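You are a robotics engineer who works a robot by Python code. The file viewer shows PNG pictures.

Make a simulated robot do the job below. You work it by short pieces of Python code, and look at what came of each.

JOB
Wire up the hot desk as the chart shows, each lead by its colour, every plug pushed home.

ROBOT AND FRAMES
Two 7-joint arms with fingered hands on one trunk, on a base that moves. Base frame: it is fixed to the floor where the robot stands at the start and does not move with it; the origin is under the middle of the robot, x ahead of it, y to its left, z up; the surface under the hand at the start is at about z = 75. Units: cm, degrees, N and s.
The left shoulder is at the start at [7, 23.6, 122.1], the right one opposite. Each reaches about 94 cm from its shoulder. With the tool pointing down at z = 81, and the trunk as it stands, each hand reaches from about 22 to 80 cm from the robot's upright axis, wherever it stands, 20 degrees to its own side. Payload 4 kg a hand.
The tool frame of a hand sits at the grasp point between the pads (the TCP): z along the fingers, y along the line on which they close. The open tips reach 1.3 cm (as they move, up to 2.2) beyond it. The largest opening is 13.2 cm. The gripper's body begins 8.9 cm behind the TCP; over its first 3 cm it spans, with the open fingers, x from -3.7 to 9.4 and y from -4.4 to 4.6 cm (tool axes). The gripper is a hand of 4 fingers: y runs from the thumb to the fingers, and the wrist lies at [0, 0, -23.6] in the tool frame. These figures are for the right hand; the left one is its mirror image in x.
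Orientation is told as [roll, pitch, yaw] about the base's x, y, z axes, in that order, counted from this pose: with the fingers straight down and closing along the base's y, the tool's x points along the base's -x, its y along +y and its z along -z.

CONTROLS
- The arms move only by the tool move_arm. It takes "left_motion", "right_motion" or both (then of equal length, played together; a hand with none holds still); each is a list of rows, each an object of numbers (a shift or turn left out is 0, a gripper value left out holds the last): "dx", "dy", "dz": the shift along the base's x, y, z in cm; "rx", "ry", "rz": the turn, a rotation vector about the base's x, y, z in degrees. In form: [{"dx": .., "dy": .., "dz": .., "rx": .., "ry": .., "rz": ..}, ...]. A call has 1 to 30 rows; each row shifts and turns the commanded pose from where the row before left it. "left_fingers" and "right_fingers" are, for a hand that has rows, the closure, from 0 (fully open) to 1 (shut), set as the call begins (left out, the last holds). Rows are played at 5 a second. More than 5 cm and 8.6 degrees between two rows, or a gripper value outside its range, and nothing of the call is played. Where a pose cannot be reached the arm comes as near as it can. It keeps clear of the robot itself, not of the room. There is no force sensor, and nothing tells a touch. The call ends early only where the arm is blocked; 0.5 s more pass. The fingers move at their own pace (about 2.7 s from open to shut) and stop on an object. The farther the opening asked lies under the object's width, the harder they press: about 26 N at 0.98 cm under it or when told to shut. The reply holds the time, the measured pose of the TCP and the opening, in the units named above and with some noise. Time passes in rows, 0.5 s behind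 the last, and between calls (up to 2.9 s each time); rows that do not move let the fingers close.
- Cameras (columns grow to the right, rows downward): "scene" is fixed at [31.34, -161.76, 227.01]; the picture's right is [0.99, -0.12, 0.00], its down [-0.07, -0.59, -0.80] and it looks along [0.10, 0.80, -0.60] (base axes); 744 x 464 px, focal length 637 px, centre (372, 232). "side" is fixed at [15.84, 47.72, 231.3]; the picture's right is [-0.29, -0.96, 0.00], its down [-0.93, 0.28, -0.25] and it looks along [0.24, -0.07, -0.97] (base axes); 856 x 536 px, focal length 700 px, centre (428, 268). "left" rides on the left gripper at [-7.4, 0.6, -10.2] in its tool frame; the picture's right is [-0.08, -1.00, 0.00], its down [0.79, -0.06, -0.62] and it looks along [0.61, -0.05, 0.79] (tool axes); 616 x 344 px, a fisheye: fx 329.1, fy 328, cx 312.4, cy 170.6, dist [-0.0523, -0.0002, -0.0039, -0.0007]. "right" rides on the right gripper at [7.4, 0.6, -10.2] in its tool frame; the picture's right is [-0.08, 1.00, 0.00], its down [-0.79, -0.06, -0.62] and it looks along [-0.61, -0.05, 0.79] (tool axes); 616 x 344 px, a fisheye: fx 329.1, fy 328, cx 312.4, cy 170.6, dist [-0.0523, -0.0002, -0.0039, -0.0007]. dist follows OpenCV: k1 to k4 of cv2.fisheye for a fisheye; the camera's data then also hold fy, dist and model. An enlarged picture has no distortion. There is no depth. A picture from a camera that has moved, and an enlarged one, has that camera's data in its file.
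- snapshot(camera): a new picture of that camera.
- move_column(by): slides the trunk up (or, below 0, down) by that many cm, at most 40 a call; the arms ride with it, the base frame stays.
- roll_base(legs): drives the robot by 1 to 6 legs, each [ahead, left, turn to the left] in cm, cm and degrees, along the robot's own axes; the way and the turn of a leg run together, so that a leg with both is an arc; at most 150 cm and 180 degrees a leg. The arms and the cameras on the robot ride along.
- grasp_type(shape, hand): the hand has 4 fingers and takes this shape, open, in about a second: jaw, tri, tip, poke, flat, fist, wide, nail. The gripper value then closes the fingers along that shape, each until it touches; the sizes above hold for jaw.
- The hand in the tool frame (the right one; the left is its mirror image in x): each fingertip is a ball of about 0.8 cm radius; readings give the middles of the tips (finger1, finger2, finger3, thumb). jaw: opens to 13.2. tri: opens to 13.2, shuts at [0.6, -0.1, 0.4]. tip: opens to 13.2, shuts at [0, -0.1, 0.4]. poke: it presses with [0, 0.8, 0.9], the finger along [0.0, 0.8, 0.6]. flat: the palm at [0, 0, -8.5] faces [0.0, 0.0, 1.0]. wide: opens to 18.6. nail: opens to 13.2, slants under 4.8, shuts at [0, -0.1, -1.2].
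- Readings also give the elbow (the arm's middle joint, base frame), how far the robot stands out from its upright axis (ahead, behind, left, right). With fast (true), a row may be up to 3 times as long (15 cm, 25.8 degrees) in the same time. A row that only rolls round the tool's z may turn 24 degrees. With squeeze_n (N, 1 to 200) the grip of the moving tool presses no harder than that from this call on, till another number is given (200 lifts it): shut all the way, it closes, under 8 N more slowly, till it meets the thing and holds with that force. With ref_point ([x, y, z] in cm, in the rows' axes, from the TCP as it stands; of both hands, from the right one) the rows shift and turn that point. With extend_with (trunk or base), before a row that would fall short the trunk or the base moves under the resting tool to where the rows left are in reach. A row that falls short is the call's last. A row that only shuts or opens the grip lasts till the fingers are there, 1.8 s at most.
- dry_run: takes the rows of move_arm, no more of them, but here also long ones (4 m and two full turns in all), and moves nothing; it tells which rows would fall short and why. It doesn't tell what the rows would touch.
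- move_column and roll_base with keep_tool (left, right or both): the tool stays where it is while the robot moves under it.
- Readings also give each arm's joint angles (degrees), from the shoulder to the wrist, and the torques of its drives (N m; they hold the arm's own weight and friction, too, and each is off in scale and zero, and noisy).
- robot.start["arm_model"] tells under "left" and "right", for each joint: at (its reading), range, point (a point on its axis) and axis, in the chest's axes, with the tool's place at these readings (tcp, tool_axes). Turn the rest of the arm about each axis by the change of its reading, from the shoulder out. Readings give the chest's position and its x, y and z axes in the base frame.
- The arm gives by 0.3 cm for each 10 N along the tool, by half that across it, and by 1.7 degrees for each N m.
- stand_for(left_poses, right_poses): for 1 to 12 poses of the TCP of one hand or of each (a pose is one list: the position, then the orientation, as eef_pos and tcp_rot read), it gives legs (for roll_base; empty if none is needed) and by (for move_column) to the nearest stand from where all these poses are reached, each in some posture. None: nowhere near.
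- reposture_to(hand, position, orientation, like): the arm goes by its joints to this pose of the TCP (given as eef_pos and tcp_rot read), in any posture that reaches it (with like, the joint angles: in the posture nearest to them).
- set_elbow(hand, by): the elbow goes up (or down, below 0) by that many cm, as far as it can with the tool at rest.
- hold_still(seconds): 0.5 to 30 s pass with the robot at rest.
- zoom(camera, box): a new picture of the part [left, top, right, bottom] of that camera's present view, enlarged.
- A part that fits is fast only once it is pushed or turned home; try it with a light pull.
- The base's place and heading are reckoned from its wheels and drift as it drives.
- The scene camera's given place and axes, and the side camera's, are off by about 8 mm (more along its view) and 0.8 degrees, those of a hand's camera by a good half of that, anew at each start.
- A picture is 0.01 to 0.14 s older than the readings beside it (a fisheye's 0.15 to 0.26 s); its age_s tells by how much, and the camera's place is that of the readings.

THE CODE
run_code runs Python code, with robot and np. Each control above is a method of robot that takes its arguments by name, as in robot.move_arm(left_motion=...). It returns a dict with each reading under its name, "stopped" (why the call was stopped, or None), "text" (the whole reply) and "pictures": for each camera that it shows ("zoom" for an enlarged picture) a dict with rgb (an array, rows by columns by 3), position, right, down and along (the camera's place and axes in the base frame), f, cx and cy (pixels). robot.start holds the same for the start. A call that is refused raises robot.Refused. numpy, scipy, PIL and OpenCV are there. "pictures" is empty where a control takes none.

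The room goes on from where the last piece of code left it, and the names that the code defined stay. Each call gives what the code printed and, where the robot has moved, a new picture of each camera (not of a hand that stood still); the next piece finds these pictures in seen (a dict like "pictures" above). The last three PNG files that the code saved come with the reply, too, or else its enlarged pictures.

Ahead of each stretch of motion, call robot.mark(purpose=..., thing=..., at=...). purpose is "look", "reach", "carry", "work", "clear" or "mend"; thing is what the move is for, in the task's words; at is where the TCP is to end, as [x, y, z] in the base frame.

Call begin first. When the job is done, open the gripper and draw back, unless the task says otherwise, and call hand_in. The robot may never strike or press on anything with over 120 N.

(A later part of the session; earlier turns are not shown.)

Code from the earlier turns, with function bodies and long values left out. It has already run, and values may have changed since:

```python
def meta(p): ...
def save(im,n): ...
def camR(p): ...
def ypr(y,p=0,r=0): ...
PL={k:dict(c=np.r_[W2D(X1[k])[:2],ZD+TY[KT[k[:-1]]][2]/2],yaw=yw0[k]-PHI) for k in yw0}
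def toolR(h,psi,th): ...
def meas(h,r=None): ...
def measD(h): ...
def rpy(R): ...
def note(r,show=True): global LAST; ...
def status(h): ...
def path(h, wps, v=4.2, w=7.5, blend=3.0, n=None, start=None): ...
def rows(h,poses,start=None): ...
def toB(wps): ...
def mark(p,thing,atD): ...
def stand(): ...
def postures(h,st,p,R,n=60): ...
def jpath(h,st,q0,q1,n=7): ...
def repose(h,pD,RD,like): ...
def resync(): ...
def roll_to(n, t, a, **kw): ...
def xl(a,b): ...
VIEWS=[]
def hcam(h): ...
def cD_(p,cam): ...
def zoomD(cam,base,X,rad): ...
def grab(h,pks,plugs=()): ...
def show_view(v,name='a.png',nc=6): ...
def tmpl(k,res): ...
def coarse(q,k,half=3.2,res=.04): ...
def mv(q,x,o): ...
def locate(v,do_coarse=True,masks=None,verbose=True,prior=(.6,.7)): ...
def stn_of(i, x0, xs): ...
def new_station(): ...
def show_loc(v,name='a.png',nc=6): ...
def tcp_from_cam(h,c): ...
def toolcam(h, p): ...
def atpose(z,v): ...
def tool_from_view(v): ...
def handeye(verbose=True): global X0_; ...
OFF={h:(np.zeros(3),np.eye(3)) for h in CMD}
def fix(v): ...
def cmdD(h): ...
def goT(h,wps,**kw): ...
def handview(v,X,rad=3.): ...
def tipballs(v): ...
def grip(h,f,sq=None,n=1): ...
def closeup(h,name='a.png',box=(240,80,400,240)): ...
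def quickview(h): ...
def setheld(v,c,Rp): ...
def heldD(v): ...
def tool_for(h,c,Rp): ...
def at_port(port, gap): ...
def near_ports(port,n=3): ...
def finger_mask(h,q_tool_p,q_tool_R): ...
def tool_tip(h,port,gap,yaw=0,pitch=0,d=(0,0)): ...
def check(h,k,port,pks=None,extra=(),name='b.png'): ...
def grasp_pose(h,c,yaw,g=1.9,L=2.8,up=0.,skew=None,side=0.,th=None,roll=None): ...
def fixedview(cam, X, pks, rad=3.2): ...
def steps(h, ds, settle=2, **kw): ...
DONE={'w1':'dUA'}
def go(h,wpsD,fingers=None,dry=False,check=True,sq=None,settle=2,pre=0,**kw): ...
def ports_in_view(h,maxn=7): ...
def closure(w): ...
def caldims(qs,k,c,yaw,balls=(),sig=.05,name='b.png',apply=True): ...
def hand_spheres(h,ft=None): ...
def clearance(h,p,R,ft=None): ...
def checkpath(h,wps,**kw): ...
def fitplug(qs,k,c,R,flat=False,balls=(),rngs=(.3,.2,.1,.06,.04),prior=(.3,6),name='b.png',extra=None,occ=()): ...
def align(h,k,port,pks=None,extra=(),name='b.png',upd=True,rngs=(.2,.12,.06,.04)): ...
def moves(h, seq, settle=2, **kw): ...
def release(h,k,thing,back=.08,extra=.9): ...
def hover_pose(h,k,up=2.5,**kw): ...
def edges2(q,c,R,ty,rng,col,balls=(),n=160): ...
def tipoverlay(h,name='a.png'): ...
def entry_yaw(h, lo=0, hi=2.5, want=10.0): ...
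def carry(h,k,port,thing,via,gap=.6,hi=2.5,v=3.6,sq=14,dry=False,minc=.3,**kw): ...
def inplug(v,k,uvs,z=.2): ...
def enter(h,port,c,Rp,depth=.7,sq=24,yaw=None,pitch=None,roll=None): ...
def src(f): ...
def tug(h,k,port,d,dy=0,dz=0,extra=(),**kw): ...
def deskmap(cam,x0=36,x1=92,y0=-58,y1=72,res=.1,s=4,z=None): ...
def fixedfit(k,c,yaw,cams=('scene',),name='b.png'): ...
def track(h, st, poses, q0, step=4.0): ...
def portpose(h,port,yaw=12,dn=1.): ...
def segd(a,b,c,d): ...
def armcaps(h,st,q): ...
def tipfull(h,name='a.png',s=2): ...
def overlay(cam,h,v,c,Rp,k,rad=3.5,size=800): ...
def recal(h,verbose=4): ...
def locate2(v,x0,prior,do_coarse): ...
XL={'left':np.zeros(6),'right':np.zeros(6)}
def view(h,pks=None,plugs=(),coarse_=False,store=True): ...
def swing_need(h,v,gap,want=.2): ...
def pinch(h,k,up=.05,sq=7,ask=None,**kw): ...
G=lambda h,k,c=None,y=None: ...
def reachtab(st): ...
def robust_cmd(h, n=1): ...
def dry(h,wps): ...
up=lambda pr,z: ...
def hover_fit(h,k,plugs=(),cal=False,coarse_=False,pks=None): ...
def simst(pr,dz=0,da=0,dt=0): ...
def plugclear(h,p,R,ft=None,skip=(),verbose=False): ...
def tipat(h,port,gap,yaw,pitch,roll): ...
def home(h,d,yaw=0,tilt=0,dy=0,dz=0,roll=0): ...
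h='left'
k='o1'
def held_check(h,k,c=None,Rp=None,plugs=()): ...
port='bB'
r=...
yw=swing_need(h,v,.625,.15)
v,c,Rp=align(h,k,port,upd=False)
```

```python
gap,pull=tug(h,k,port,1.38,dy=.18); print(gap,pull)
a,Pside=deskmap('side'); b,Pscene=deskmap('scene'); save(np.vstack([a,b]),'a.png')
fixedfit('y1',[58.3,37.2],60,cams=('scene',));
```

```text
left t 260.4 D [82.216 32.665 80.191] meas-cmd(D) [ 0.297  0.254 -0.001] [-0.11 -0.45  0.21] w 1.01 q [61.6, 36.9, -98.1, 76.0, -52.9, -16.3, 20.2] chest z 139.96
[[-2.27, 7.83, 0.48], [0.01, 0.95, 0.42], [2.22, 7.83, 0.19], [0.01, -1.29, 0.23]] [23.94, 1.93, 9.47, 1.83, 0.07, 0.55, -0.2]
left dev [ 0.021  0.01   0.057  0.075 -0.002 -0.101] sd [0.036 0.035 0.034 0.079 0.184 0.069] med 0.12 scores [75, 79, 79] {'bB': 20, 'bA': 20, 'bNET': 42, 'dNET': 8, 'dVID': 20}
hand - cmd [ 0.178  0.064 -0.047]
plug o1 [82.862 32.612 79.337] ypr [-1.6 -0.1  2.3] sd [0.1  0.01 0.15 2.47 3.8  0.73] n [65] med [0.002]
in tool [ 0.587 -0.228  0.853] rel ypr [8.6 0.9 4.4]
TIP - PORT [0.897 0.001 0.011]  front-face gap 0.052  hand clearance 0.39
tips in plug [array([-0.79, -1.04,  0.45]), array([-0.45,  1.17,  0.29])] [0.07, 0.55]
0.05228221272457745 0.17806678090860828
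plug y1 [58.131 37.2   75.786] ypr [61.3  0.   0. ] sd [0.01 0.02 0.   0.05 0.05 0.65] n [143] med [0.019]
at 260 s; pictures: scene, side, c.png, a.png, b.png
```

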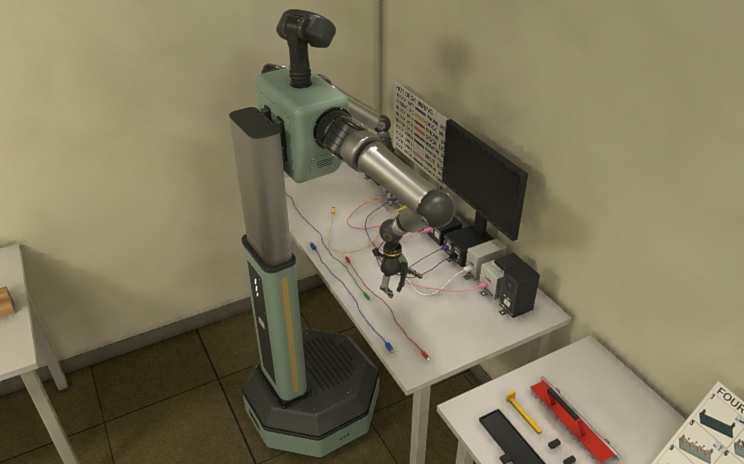

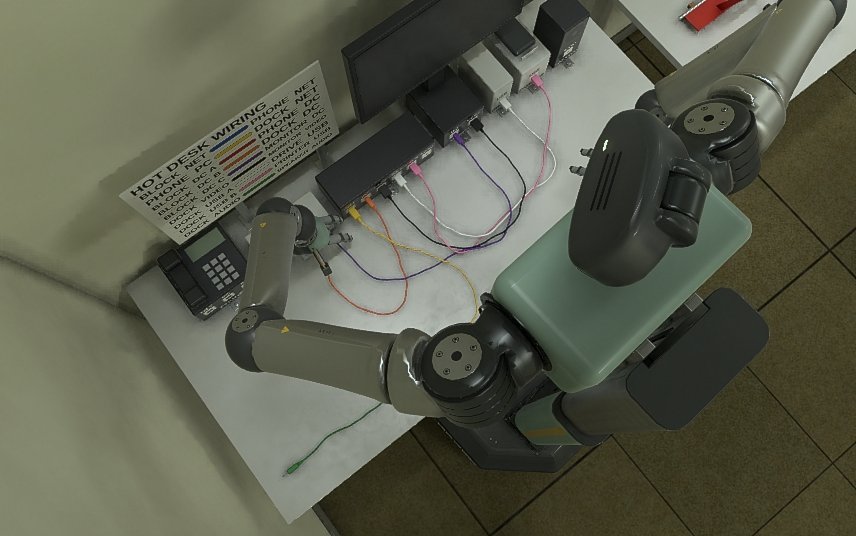

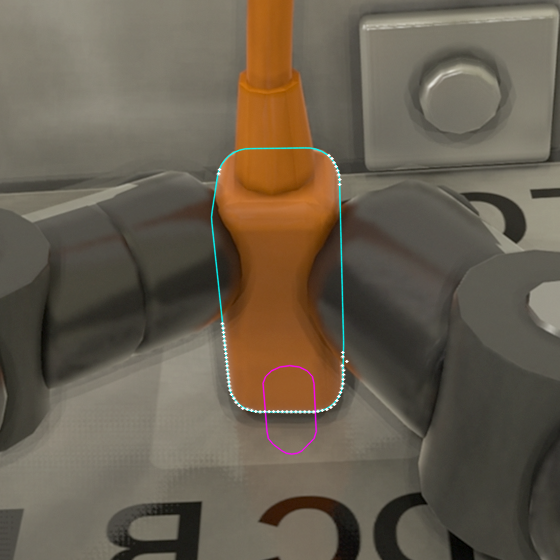

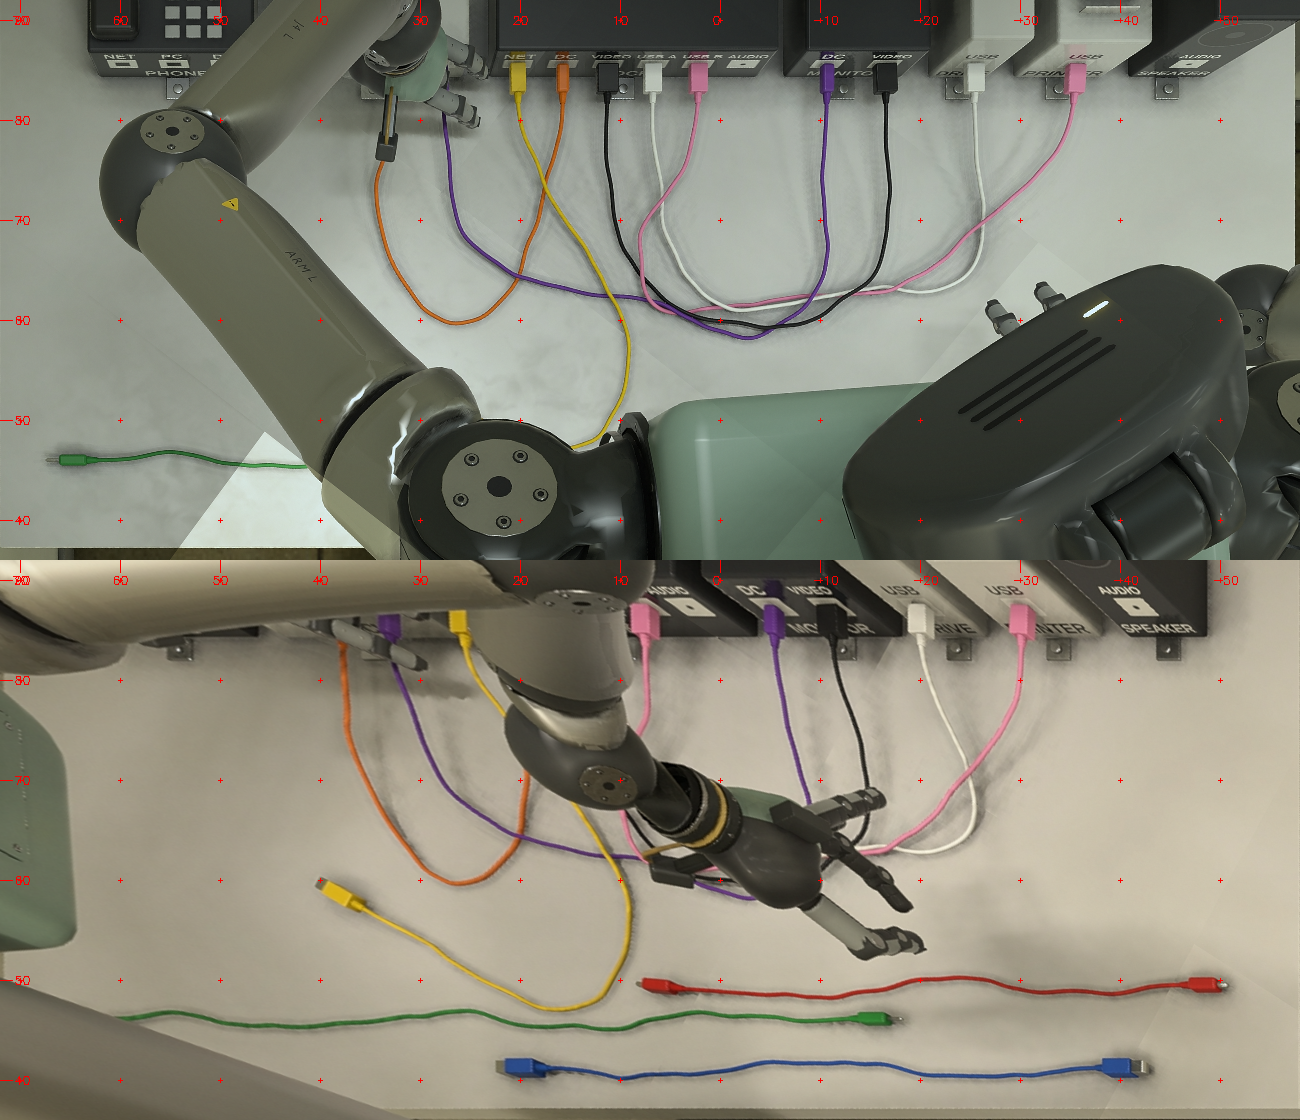

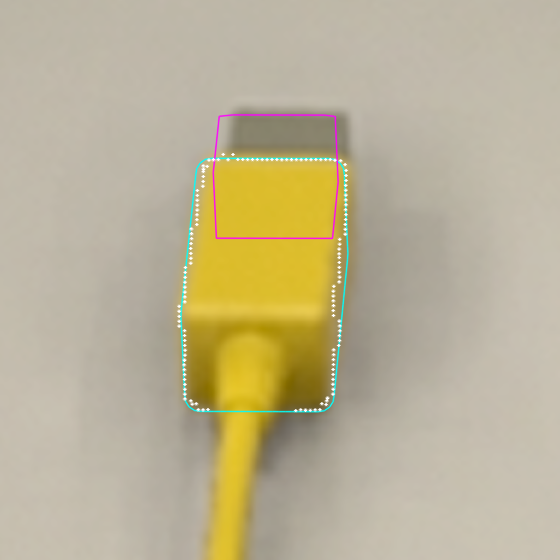

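```python
DONE['o1']='bB'; release(h,'o1','orange lead',extra=.6); recal(h,verbose=False)
k='y1'; PL[k]['yaw']=58.; GK=dict(g=2.0,skew=13); p,R=cmdD(h); pG,RG=hover_pose(h,k,**GK); mark('reach','yellow lead: free plug',pG-[0,0,2.6])
wp=[(p+[-.8,0,2.8],R),(np.array([73.,34.5,86.]),toolR(h,8,5)),(pG+[1,0,4],RG),(pG,RG)]
if checkpath(h,wp,blend=1.8)>.1:
    r=goT(h,wp,blend=1.8,fingers=closure(1.5+1.1))
    if r: v=hover_fit(h,k,plugs=[])
```

```text
opened to 1.69
clearance [ 0.8  1.8  4.   6.2  8.1  9.8 11.6 13.5 15.5 17.4 18.1 18.4]
left t 264.7 D [57.839 36.632 78.754] meas-cmd(D) [ 0.032  0.118 -0.24 ] [ 0.24  0.11 -0.28] w 2.61 q [43.8, 59.8, -98.8, 112.5, -46.2, -42.6, 78.8] chest z 139.97
   elbow [ 47.  59. 126.]
left dev [ 0.119 -0.104 -0.05   1.312 -0.    -0.019] sd [0.119 0.13  0.11  0.133 0.195 0.213] med 0.18 scores [17, 17, 17] {'bNET': 8, 'bC': 19}
hand - cmd [ 0.087 -0.117 -0.129]
plug y1 [58.326 37.359 75.788] ypr [59. -0.  0.] sd [0.01 0.01 0.   0.05 0.05 0.27] n [141] med [0.008]
moved by [0.195 0.16  0.001] 1.0
at 265 s; pictures: scene, left, side, b.png
```

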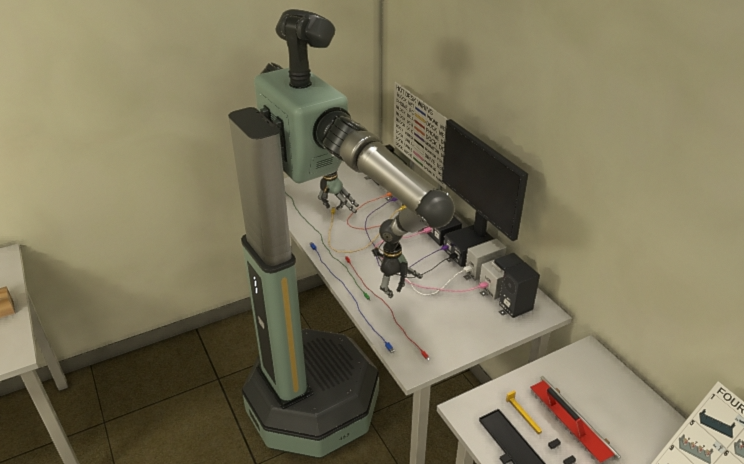

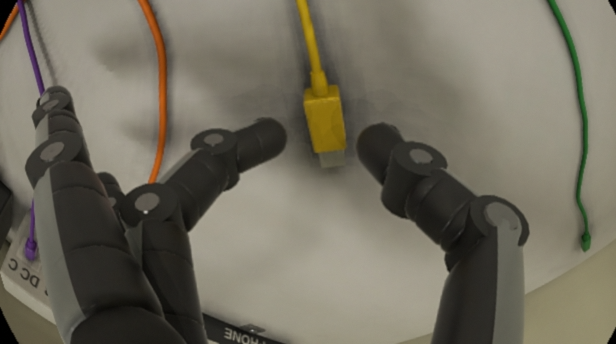

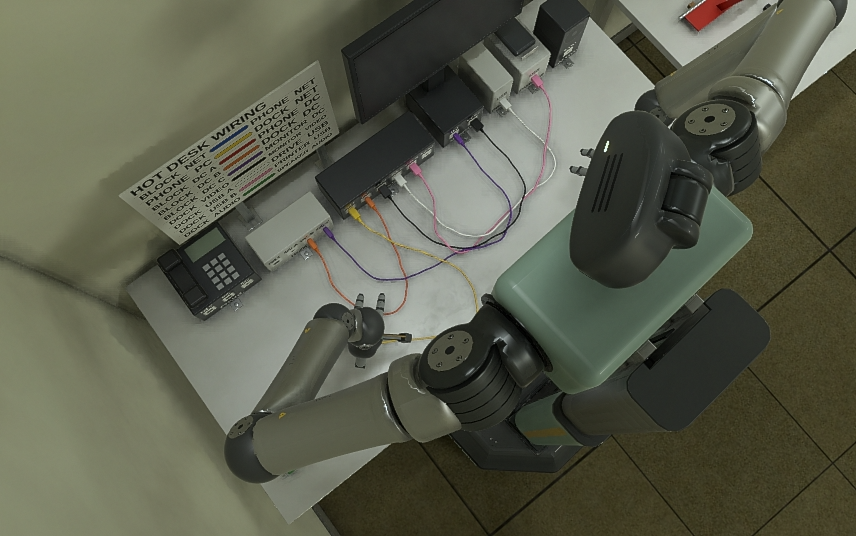

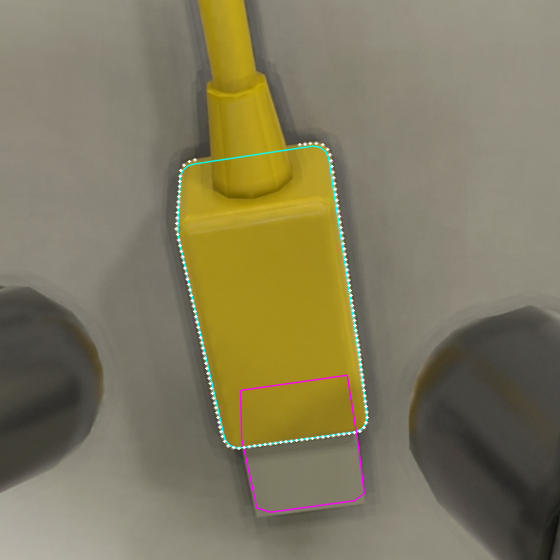

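```python
_view=view
def view(h,pks=None,plugs=(),coarse_=False,store=True,minscore=40):
    keep=XL[h].copy(); v=_view(h,pks,plugs,coarse_)
    if 'x' in v and not coarse_ and np.abs(v['x'][3:]).max()>.6:
        print('  fix rejected'); XL[h]=keep*0; q=cD_(meta(v['base']),h); v['pose']=(q['position'],camR(q)); v.pop('info')
    return v
XL[h]=np.zeros(6); PL[k]=dict(c=np.array([58.15,37.2,75.786]),yaw=59.)
v=hover_fit(h,k,pks=[]); fitplug([handview(v,PL[k]['c'])],k,PL[k]['c'],ypr(PL[k]['yaw']),balls=tipballs(v),rngs=(.1,.06,.04),name=None)
o=pinch(h,k,up=.05,ask=.95,**GK)
if o: v,c,Rp=o
```

```text
hand - cmd [-0.121 -0.102 -0.082]
plug y1 [58.151 37.121 75.787] ypr [58.8 -0.  -0. ] sd [0.   0.01 0.   0.05 0.05 0.2 ] n [140] med [0.001]
moved by [ 0.001 -0.079  0.001] -0.2
plug y1 [58.148 37.111 75.793] ypr [58.7  0.5 -0.2] sd [0.03 0.04 0.08 2.1  0.82 0.3 ] n [141] med [0.001]
left t 265.9 D [57.991 36.766 76.704] meas-cmd(D) [ 0.122  0.117 -0.052] [ 0.29  0.06 -0.3 ] w 2.61 q [41.9, 58.4, -99.1, 108.8, -42.2, -42.0, 76.6] chest z 139.97
   elbow [ 47.  58. 124.]
left t 267.2 D [57.883 36.766 76.714] meas-cmd(D) [ 0.014  0.117 -0.042] [ 0.29  0.06 -0.3 ] w 1.48 q [41.9, 58.4, -99.1, 108.7, -42.1, -41.9, 76.5] chest z 139.96
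[[-2.25, 9.38, -0.45], [0.06, 1.3, 0.38], [2.26, 9.16, -0.32], [0.05, -1.53, 0.22]] [13.46, 7.0, 6.68, 2.68, 0.13, -0.1, -0.01]
[[-2.27, 8.47, 0.01], [0.06, 1.44, 0.39], [2.28, 8.44, 0.07], [0.05, -1.53, 0.22]] 1.43
hand - cmd [ 0.068 -0.025  0.117] tips over desk [1.42, 1.14, 1.77, 1.26]
plug y1 [58.313 36.973 75.794] ypr [54.2  0.7  1.5] sd [0.02 0.03 0.05 1.13 1.07 0.3 ] n [100] med [0.002]
in tool [ 0.524 -0.087  0.893] rel ypr [8.4 0.6 2.5]
tips in plug [array([-0.73, -1.42,  0.51]), array([-0.3 ,  1.52,  0.38])]
at 268 s; pictures: scene, left, side, b.png
```

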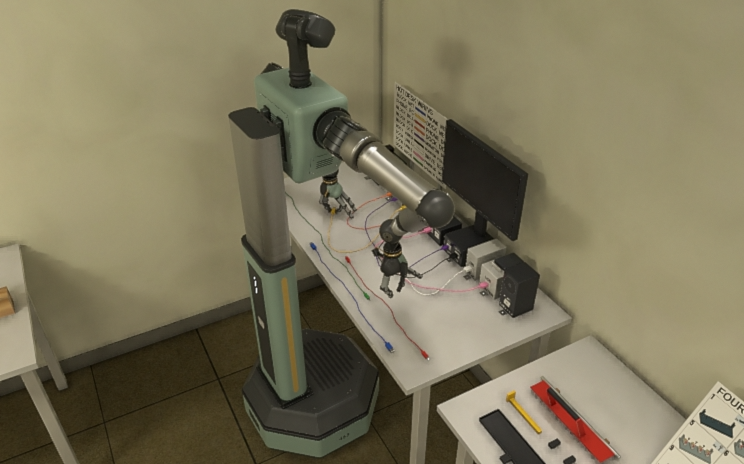

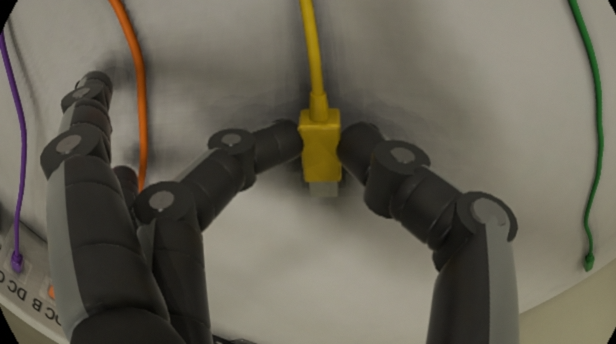

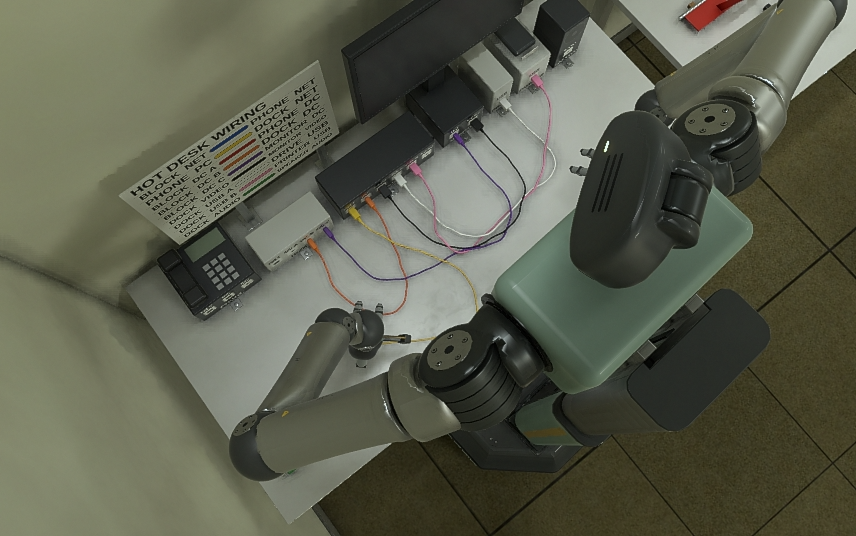

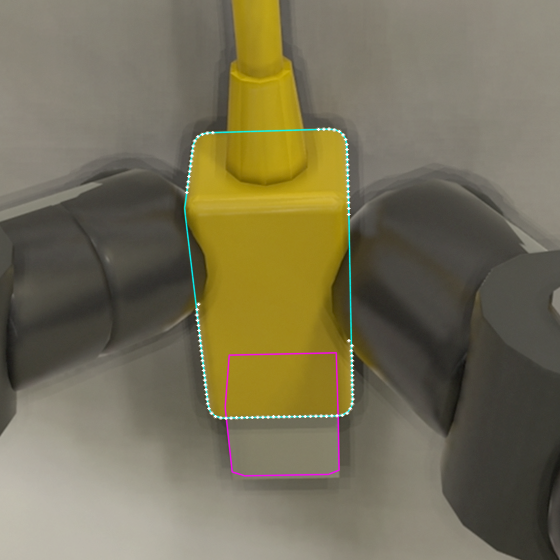

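```python
port='pPC'
r=carry(h,k,port,'yellow lead: plug to PHONE PC',via=[(58.8,37.6,79,54),(65,48,81,38),(73.5,54.8,80.6,6),(78.2,54.3,79.8,-1)])
if r: v,c,Rp=align(h,k,port); VIEWS.append(v)
```

```text
clearance [17.9 17.5 16.3 15.  13.8 12.6 11.7 10.8 10.   9.2  7.7  5.   2.9  2. ]
left t 271.0 D [80.568 54.664 80.424] meas-cmd(D) [0.072 0.157 0.024] [ 0.06 -0.09  0.02] w 1.28 q [62.3, 51.3, -100.6, 61.5, -47.6, 2.0, -2.1] chest z 140.04
   elbow [ 54.  56. 128.]
left dev [ 0.005  0.05   0.062 -0.006 -0.01  -0.083] sd [0.068 0.043 0.059 0.118 0.193 0.141] med 0.12 scores [53, 53] {'pPC': 33, 'pDC': 17, 'bB': 27}
hand - cmd [-0.059  0.199  0.076]
plug y1 [81.068 54.503 79.383] ypr [-3.  -0.6  0.2] sd [0.05 0.01 0.06 1.15 1.72 0.47] n [86] med [0.002]
in tool [ 0.531 -0.074  0.917] rel ypr [6.7 0.1 2.7]
TIP - PORT [-0.649  0.121  0.082]  front-face gap 1.848  hand clearance 1.96
tips in plug [array([-0.77, -1.21,  0.46]), array([-0.41,  1.36,  0.29])] [0.37, -0.01]
at 271 s; pictures: scene, left, side, b.png
```

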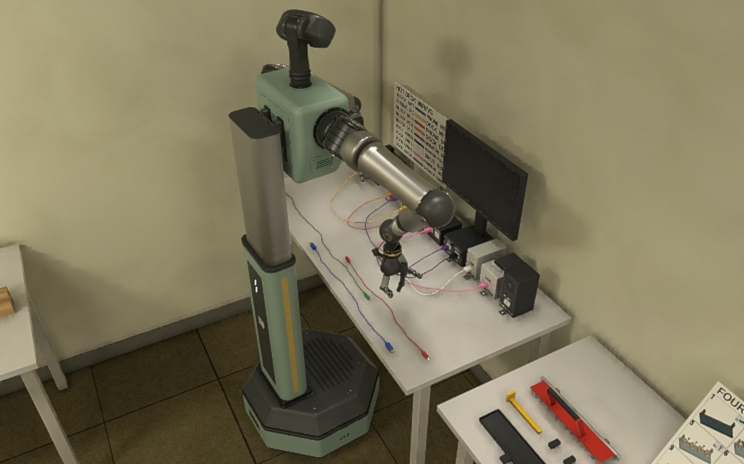

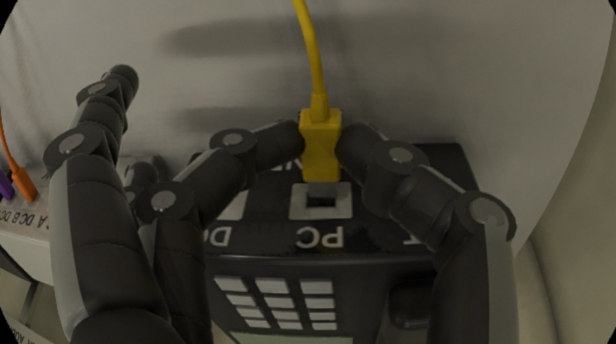

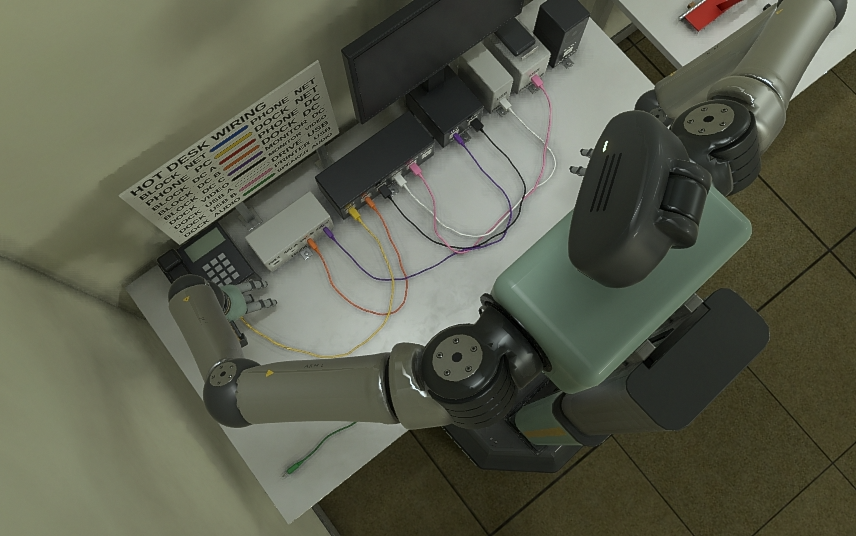

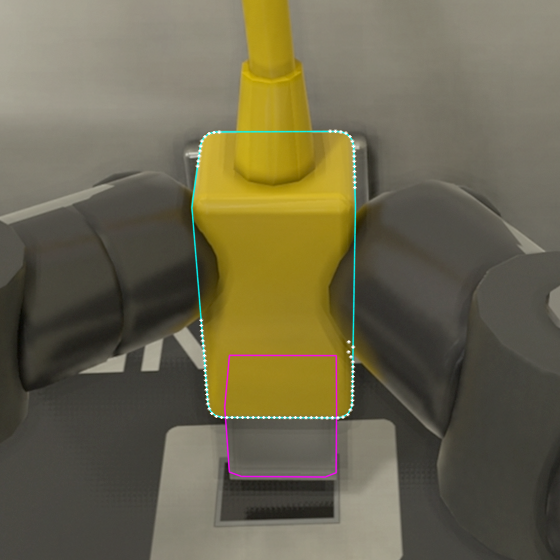

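```python
mark('work','yellow lead: push the plug into PHONE PC',cmdD(h)[0]+[1.85,-.2,-.1])
enter(h,port,c,Rp,depth=.8,yaw=-1.5,pitch=0,roll=0)
v,c,Rp=align(h,k,port,upd=False)
```

```text
left t 272.9 D [81.84  54.423 80.245] meas-cmd(D) [-0.111  0.12  -0.108] [0.03 0.12 0.1 ] w 1.27 q [62.7, 47.9, -100.5, 56.1, -49.3, 3.9, -1.8] chest z 139.9
left dev [ 0.072  0.232 -0.101 -0.239 -0.033 -0.342] sd [0.056 0.048 0.053 0.116 0.246 0.106] med 0.23 scores [46, 46, 44] {'pPC': 28, 'pNET': 16, 'bA': 11, 'bB': 27}
hand - cmd [-0.206  0.105 -0.004]
plug y1 [82.257 54.393 79.368] ypr [-3.2  0.4 -0. ] sd [0.04 0.01 0.06 1.23 1.73 0.46] n [84] med [0.001]
in tool [ 0.491 -0.047  0.869] rel ypr [5.4 0.3 3. ]
TIP - PORT [0.539 0.    0.021]  front-face gap 0.659  hand clearance 0.54
tips in plug [array([-0.65, -1.2 ,  0.5 ]), array([-0.4 ,  1.37,  0.24])] [2.13, -0.05]
at 273 s; pictures: scene, left, side, b.png
```

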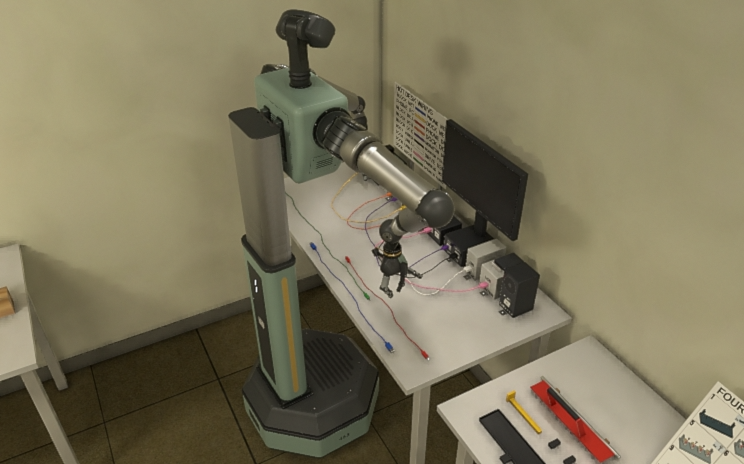

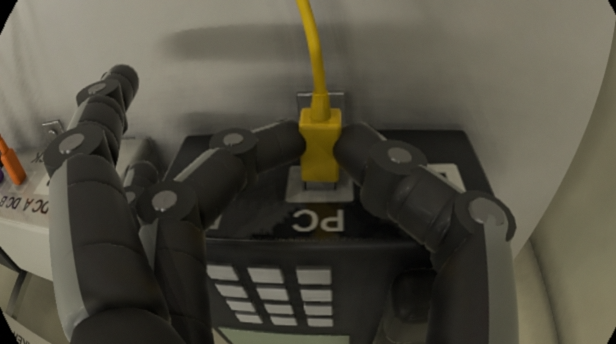

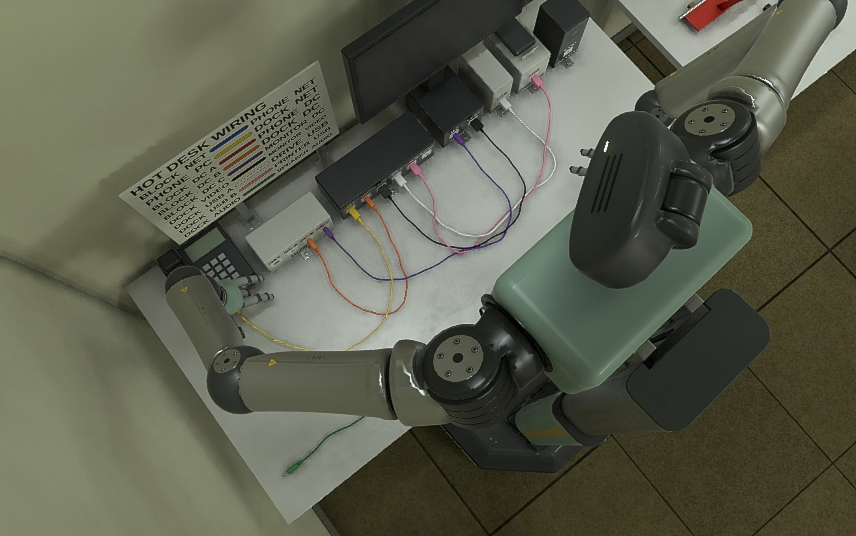

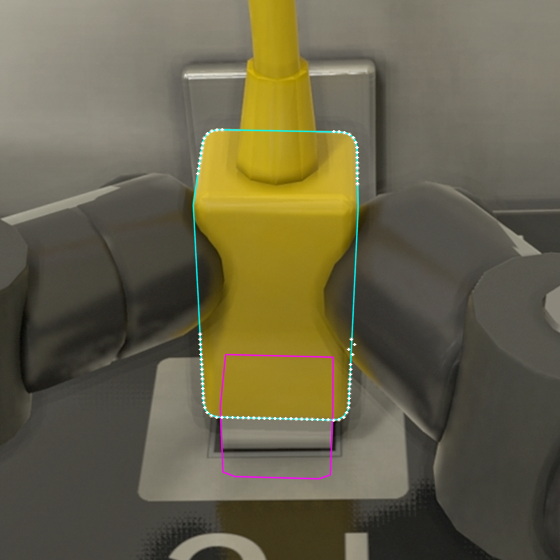

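```python
yw=swing_need(h,v,.66,.15)
home(h,1.5,yaw=yw,dy=-.28)
v,c,Rp=align(h,k,port,upd=False)
```

```text
swing 2.0 clearance 0.0 best 0.0
left t 274.8 D [82.566 54.595 80.235] meas-cmd(D) [-0.878  0.569 -0.118] [0.11 1.13 0.29] w 1.28 q [63.4, 44.7, -101.5, 50.9, -50.7, 6.6, -4.5] chest z 139.87
[[-2.34, 7.74, 0.34], [0.04, 1.29, 0.41], [2.25, 7.8, 0.35], [0.02, -1.28, 0.16]] [40.97, 1.15, 17.4, -1.25, 8.34, -0.3, -0.06]
left dev [ 0.032  0.06  -0.014 -0.001 -0.026 -0.017] sd [0.045 0.034 0.041 0.089 0.211 0.074] med 0.13 scores [72, 72, 72] {'pPC': 17, 'pNET': 29, 'pDC': 8, 'bA': 25, 'bB': 26}
hand - cmd [-0.958  0.361 -0.044]
plug y1 [82.892 54.353 79.337] ypr [-2.8  0.7  0.1] sd [0.04 0.01 0.06 1.01 1.83 0.34] n [84] med [0.002]
in tool [ 0.403 -0.023  0.845] rel ypr [ 7.1 -0.4  3. ]
TIP - PORT [ 1.175 -0.02  -0.023]  front-face gap 0.023  hand clearance -0.1
tips in plug [array([-0.56, -1.23,  0.47]), array([-0.26,  1.32,  0.4 ])] [8.34, -0.3]
at 275 s; pictures: scene, left, side, b.png
```

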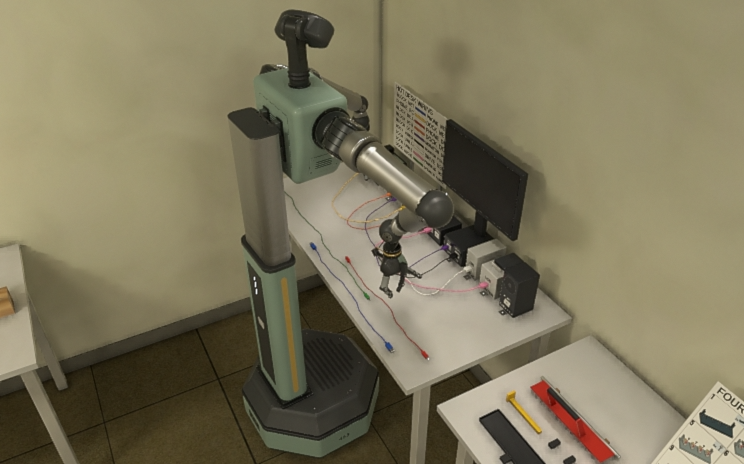

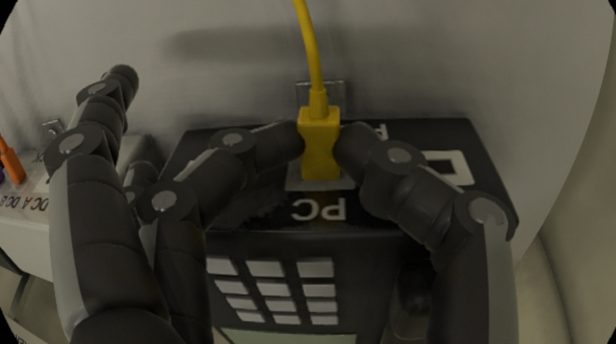

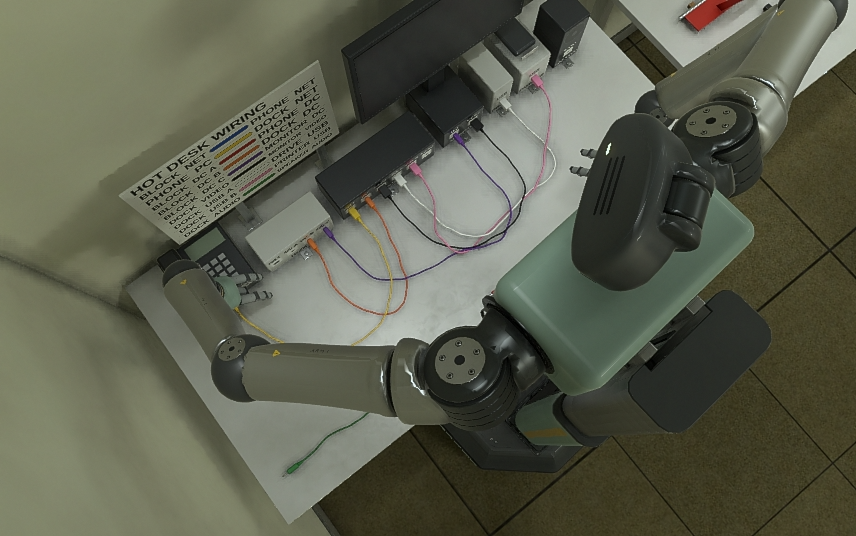

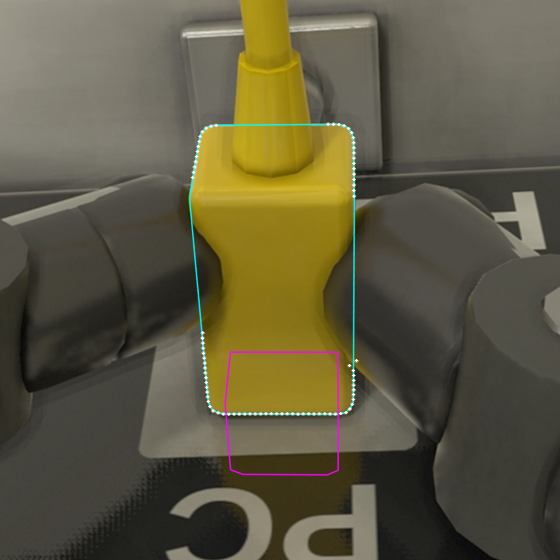

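```python
gap,pull=tug(h,k,port,1.25,dy=.25); print(gap,pull)
fixedfit('r1',PL['r1']['c'],90,cams=('scene',))
p,R=cmdD(h); mid=(np.array([66.,35,87]),toolR(h,30,5))
g=grasp_pose(h,PL['r1']['c'],PL['r1']['yaw'],g=2.1,skew=13)
dry(h,[(p+[-1,0,3],R),mid,up(g,6),g])
for c_,y_ in(([52,0],-110),([51,5],-110),([51,12],-105),([50,16],-100)):
    g2_=G('left','r2',c_,y_); print(c_,end=' '); dry(h,[(p+[-1,0,3],R),(np.array([66.,30,87]),toolR(h,-50,5)),up(g2_,6),g2_])
```

```text
left t 276.5 D [82.285 54.514 80.215] meas-cmd(D) [ 0.091  0.238 -0.138] [-0.08  0.04  0.29] w 1.28 q [63.0, 47.2, -100.6, 54.8, -49.4, 4.9, -3.9] chest z 139.87
[[-2.34, 7.74, 0.34], [0.04, 1.29, 0.41], [2.25, 7.8, 0.35], [0.04, -1.36, 0.18]] [23.81, 5.37, 7.44, -0.56, -0.85, 0.38, -0.02]
left dev [-0.048  0.145  0.088  0.016 -0.012 -0.057] sd [0.044 0.036 0.042 0.092 0.193 0.081] med 0.11 scores [65, 65, 65] {'pPC': 20, 'pNET': 24, 'bA': 19, 'bB': 26}
hand - cmd [ 0.15   0.093 -0.016]
plug y1 [82.876 54.342 79.355] ypr [-2.7  0.8  0.3] sd [0.04 0.01 0.06 1.06 1.6  0.38] n [86] med [0.002]
in tool [ 0.51  -0.052  0.873] rel ypr [7.4 0.7 3.2]
TIP - PORT [ 1.159 -0.024 -0.012]  front-face gap 0.04  hand clearance 0.11
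tips in plug [array([-0.68, -1.24,  0.48]), array([-0.35,  1.39,  0.39])] [-0.85, 0.38]
0.03973550836161621 0.1503680337287392
plug r1 [49.237  5.663 75.749] ypr [84.2  0.  -0. ] sd [0.01 0.03 0.   0.05 0.05 0.78] n [133] med [0.019]
left left hand would fall short: row 3 (row 3: joint 5, 7 at its end (1 is at the shoulder); short by 4.9 cm and 6.0 degrees; another posture of the arm reaches the last pose; with extend_with the robot looks for a place from which the rows are in reach)
left fingertips at the last pose, as now bent (base frame): [[52.0, 20.4, 75.7], [45.4, 22.4, 75.8], [51.8, 25.0, 76.1], [42.7, 22.2, 76.0]]
[52, 0] left every row is in reach
left fingertips at the last pose, as now bent (base frame): [[41.1, 22.9, 75.7], [47.1, 19.5, 75.8], [40.3, 18.4, 76.1], [49.8, 19.1, 75.9]]
[51, 5] left every row is in reach
left fingertips at the last pose, as now bent (base frame): [[38.3, 27.2, 75.7], [44.3, 23.8, 75.8], [37.5, 22.7, 76.1], [47.0, 23.3, 75.9]]
[51, 12] left every row is in reach
left fingertips at the last pose, as now bent (base frame): [[35.4, 33.0, 75.7], [41.6, 30.1, 75.8], [35.0, 28.4, 76.1], [44.3, 29.9, 75.9]]
[50, 16] left every row is in reach
left fingertips at the last pose, as now bent (base frame): [[32.7, 35.7, 75.7], [39.2, 33.4, 75.8], [32.7, 31.1, 76.1], [41.9, 33.4, 75.9]]
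at 276 s; pictures: scene, side, c.png, b.png
```

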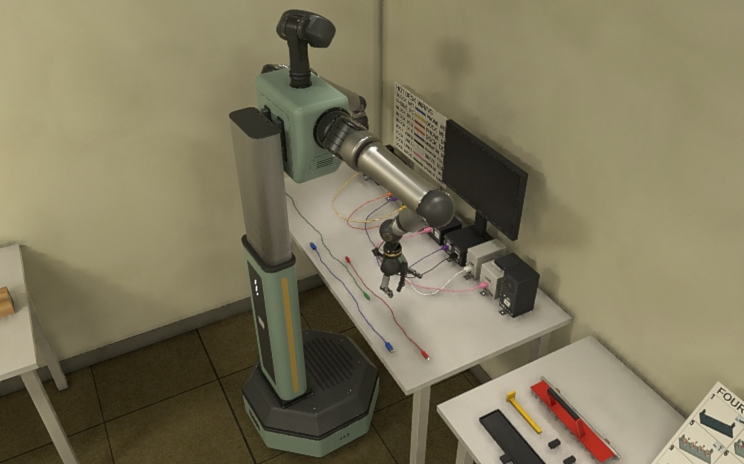

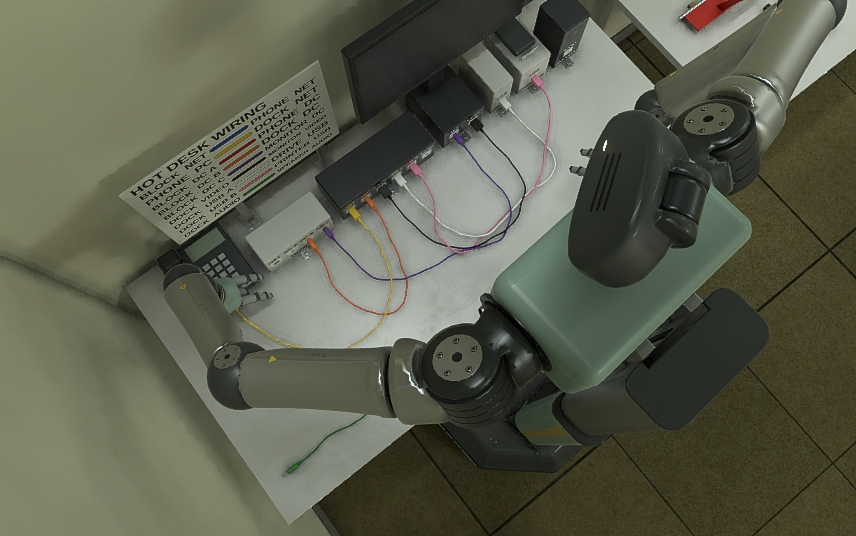

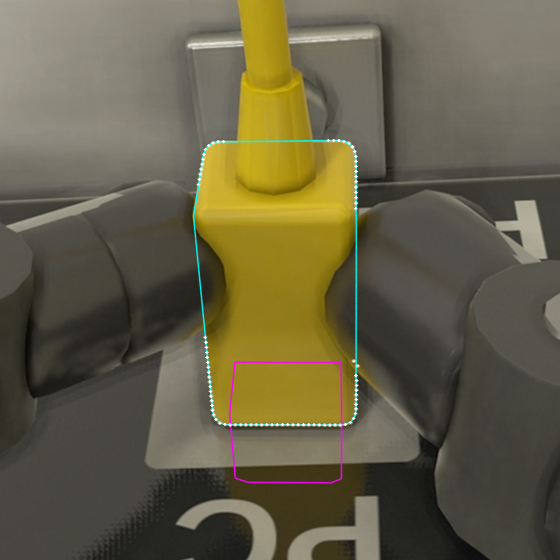

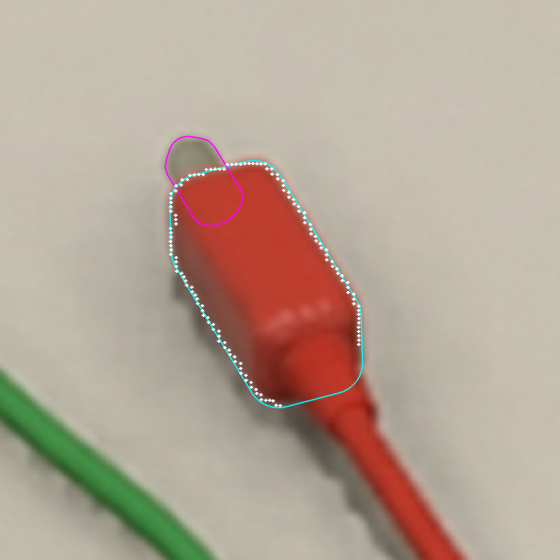

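```python
DONE['y1']='pPC'; st=stand()
for q in postures(h,st,*g)[:6]: print(q)
def dq(h,wps):
    try: t=robot.dry_run(**{h+'_motion':rows(h,toB(wps))})['text'].split('\n')[0]
    except Exception as e: t=str(e)
    return t[:130]
for th,ro,sk in((5,1,13),(10,1,13),(0,1,13),(5,4,13),(5,-3,13),(5,1,18),(12,4,16)):
    g=grasp_pose(h,PL['r1']['c'],PL['r1']['yaw'],g=2.1,skew=sk,th=th,roll=ro)
    print(th,ro,sk,dq(h,[(p+[-1,0,3],R),(np.array([68.,42,86]),toolR(h,20,th)),(np.array([54.,18,81]),g[1]),up(g,3),g]))
```

```text
(array([ -1.,  16., -73., 101.,   5., -89.,  46.]), 26, array([ 35.,  36., 106.]))
(array([  0.,  15., -79., 100.,  31., -89.,  25.]), 26, array([ 35.,  35., 106.]))
(array([  41.,    2., -109.,   93.,  -79.,  -52.,  163.]), 5, array([ 57.,  29., 113.]))
(array([-28., -16., -45.,  93.,  80., -54., -62.]), 4, array([ 23.,  17., 110.]))
5 1 13 every row is in reach
10 1 13 left hand would fall short: row 4 (row 4: joint 5, 7 at its end (1 is at the shoulder); short by 10.6 cm and 1.0 degrees; another 
0 1 13 every row is in reach
5 4 13 left hand would fall short: row 4 (row 4: joint 5, 7 at its end (1 is at the shoulder); short by 2.3 cm and 0.0 degrees; another p
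5 -3 13 every row is in reach
5 1 18 every row is in reach
12 4 16 every row is in reach
at 276 s; pictures: scene, side
```

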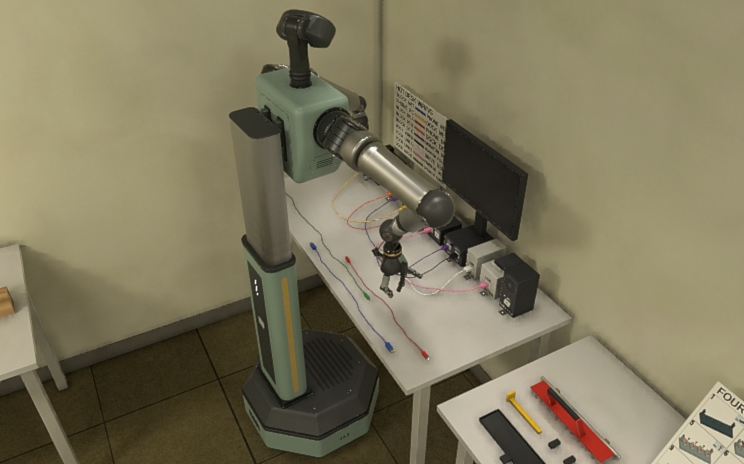

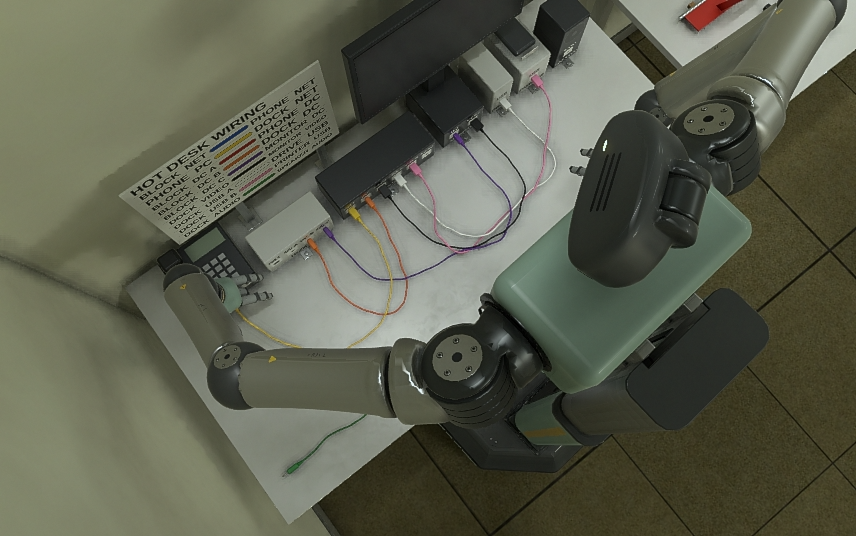

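```python
release(h,'y1','yellow lead',extra=.7); recal(h,verbose=False)
k='r1'; GK=dict(g=2.1,skew=15,th=3); p,R=cmdD(h); pG,RG=hover_pose(h,k,**GK); mark('reach','red lead: left plug',pG-[0,0,2.6])
wp=[(p+[-.9,0,2.6],R),(np.array([69.,43,85]),toolR(h,20,3)),(np.array([54.,18,81]),RG),(pG+[.3,1.5,.7],RG),(pG,RG)]
ps=path(h,toB([(a-OFF[h][0],OFF[h][1].T@b) for a,b in wp]),blend=1.8); ps2=ps+[(ps[-1][0]-[0,0,2.7],ps[-1][1])]
t=robot.dry_run(left_motion=rows(h,ps2))['text']; print(len(ps2),t[:200])
if t.startswith('every row') and checkpath(h,wp,blend=1.8)>.1:
    r=goT(h,wp,blend=1.8,fingers=closure(1.2+1.1))
    if r: v=hover_fit(h,k,pks=[])
```

```text
opened to 2.22
19 every row is in reach
left fingertips at the last pose, as now bent (base frame): [[54.2, 20.1, 77.2], [46.1, 22.4, 75.7], [54.1, 24.7, 77.4], [42.2, 22.3, 75.8]]
clearance [ 0.7  2.3  3.9  5.6  7.3  9.  10.1 11.2 12.5 13.9 15.3 16.9 18.7 20.3 21.7 23.1 23.9 24.2]
left t 283.2 D [49.425  4.955 79.141] meas-cmd(D) [ 0.131  0.099 -0.   ] [ 0.14 -0.16 -0.05] w 2.36 q [49.1, 0.7, -114.9, 100.4, -77.5, -46.2, 170.0] chest z 139.84
   elbow [ 61.  29. 116.]
hand - cmd [ 0.356 -0.181  0.236]
plug r1 [49.419  5.746 75.75 ] ypr [84.6 -0.   0. ] sd [0.   0.01 0.   0.05 0.05 0.23] n [135] med [0.001]
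moved by [0.182 0.083 0.   ] 0.4
at 283 s; pictures: scene, left, side, b.png
```

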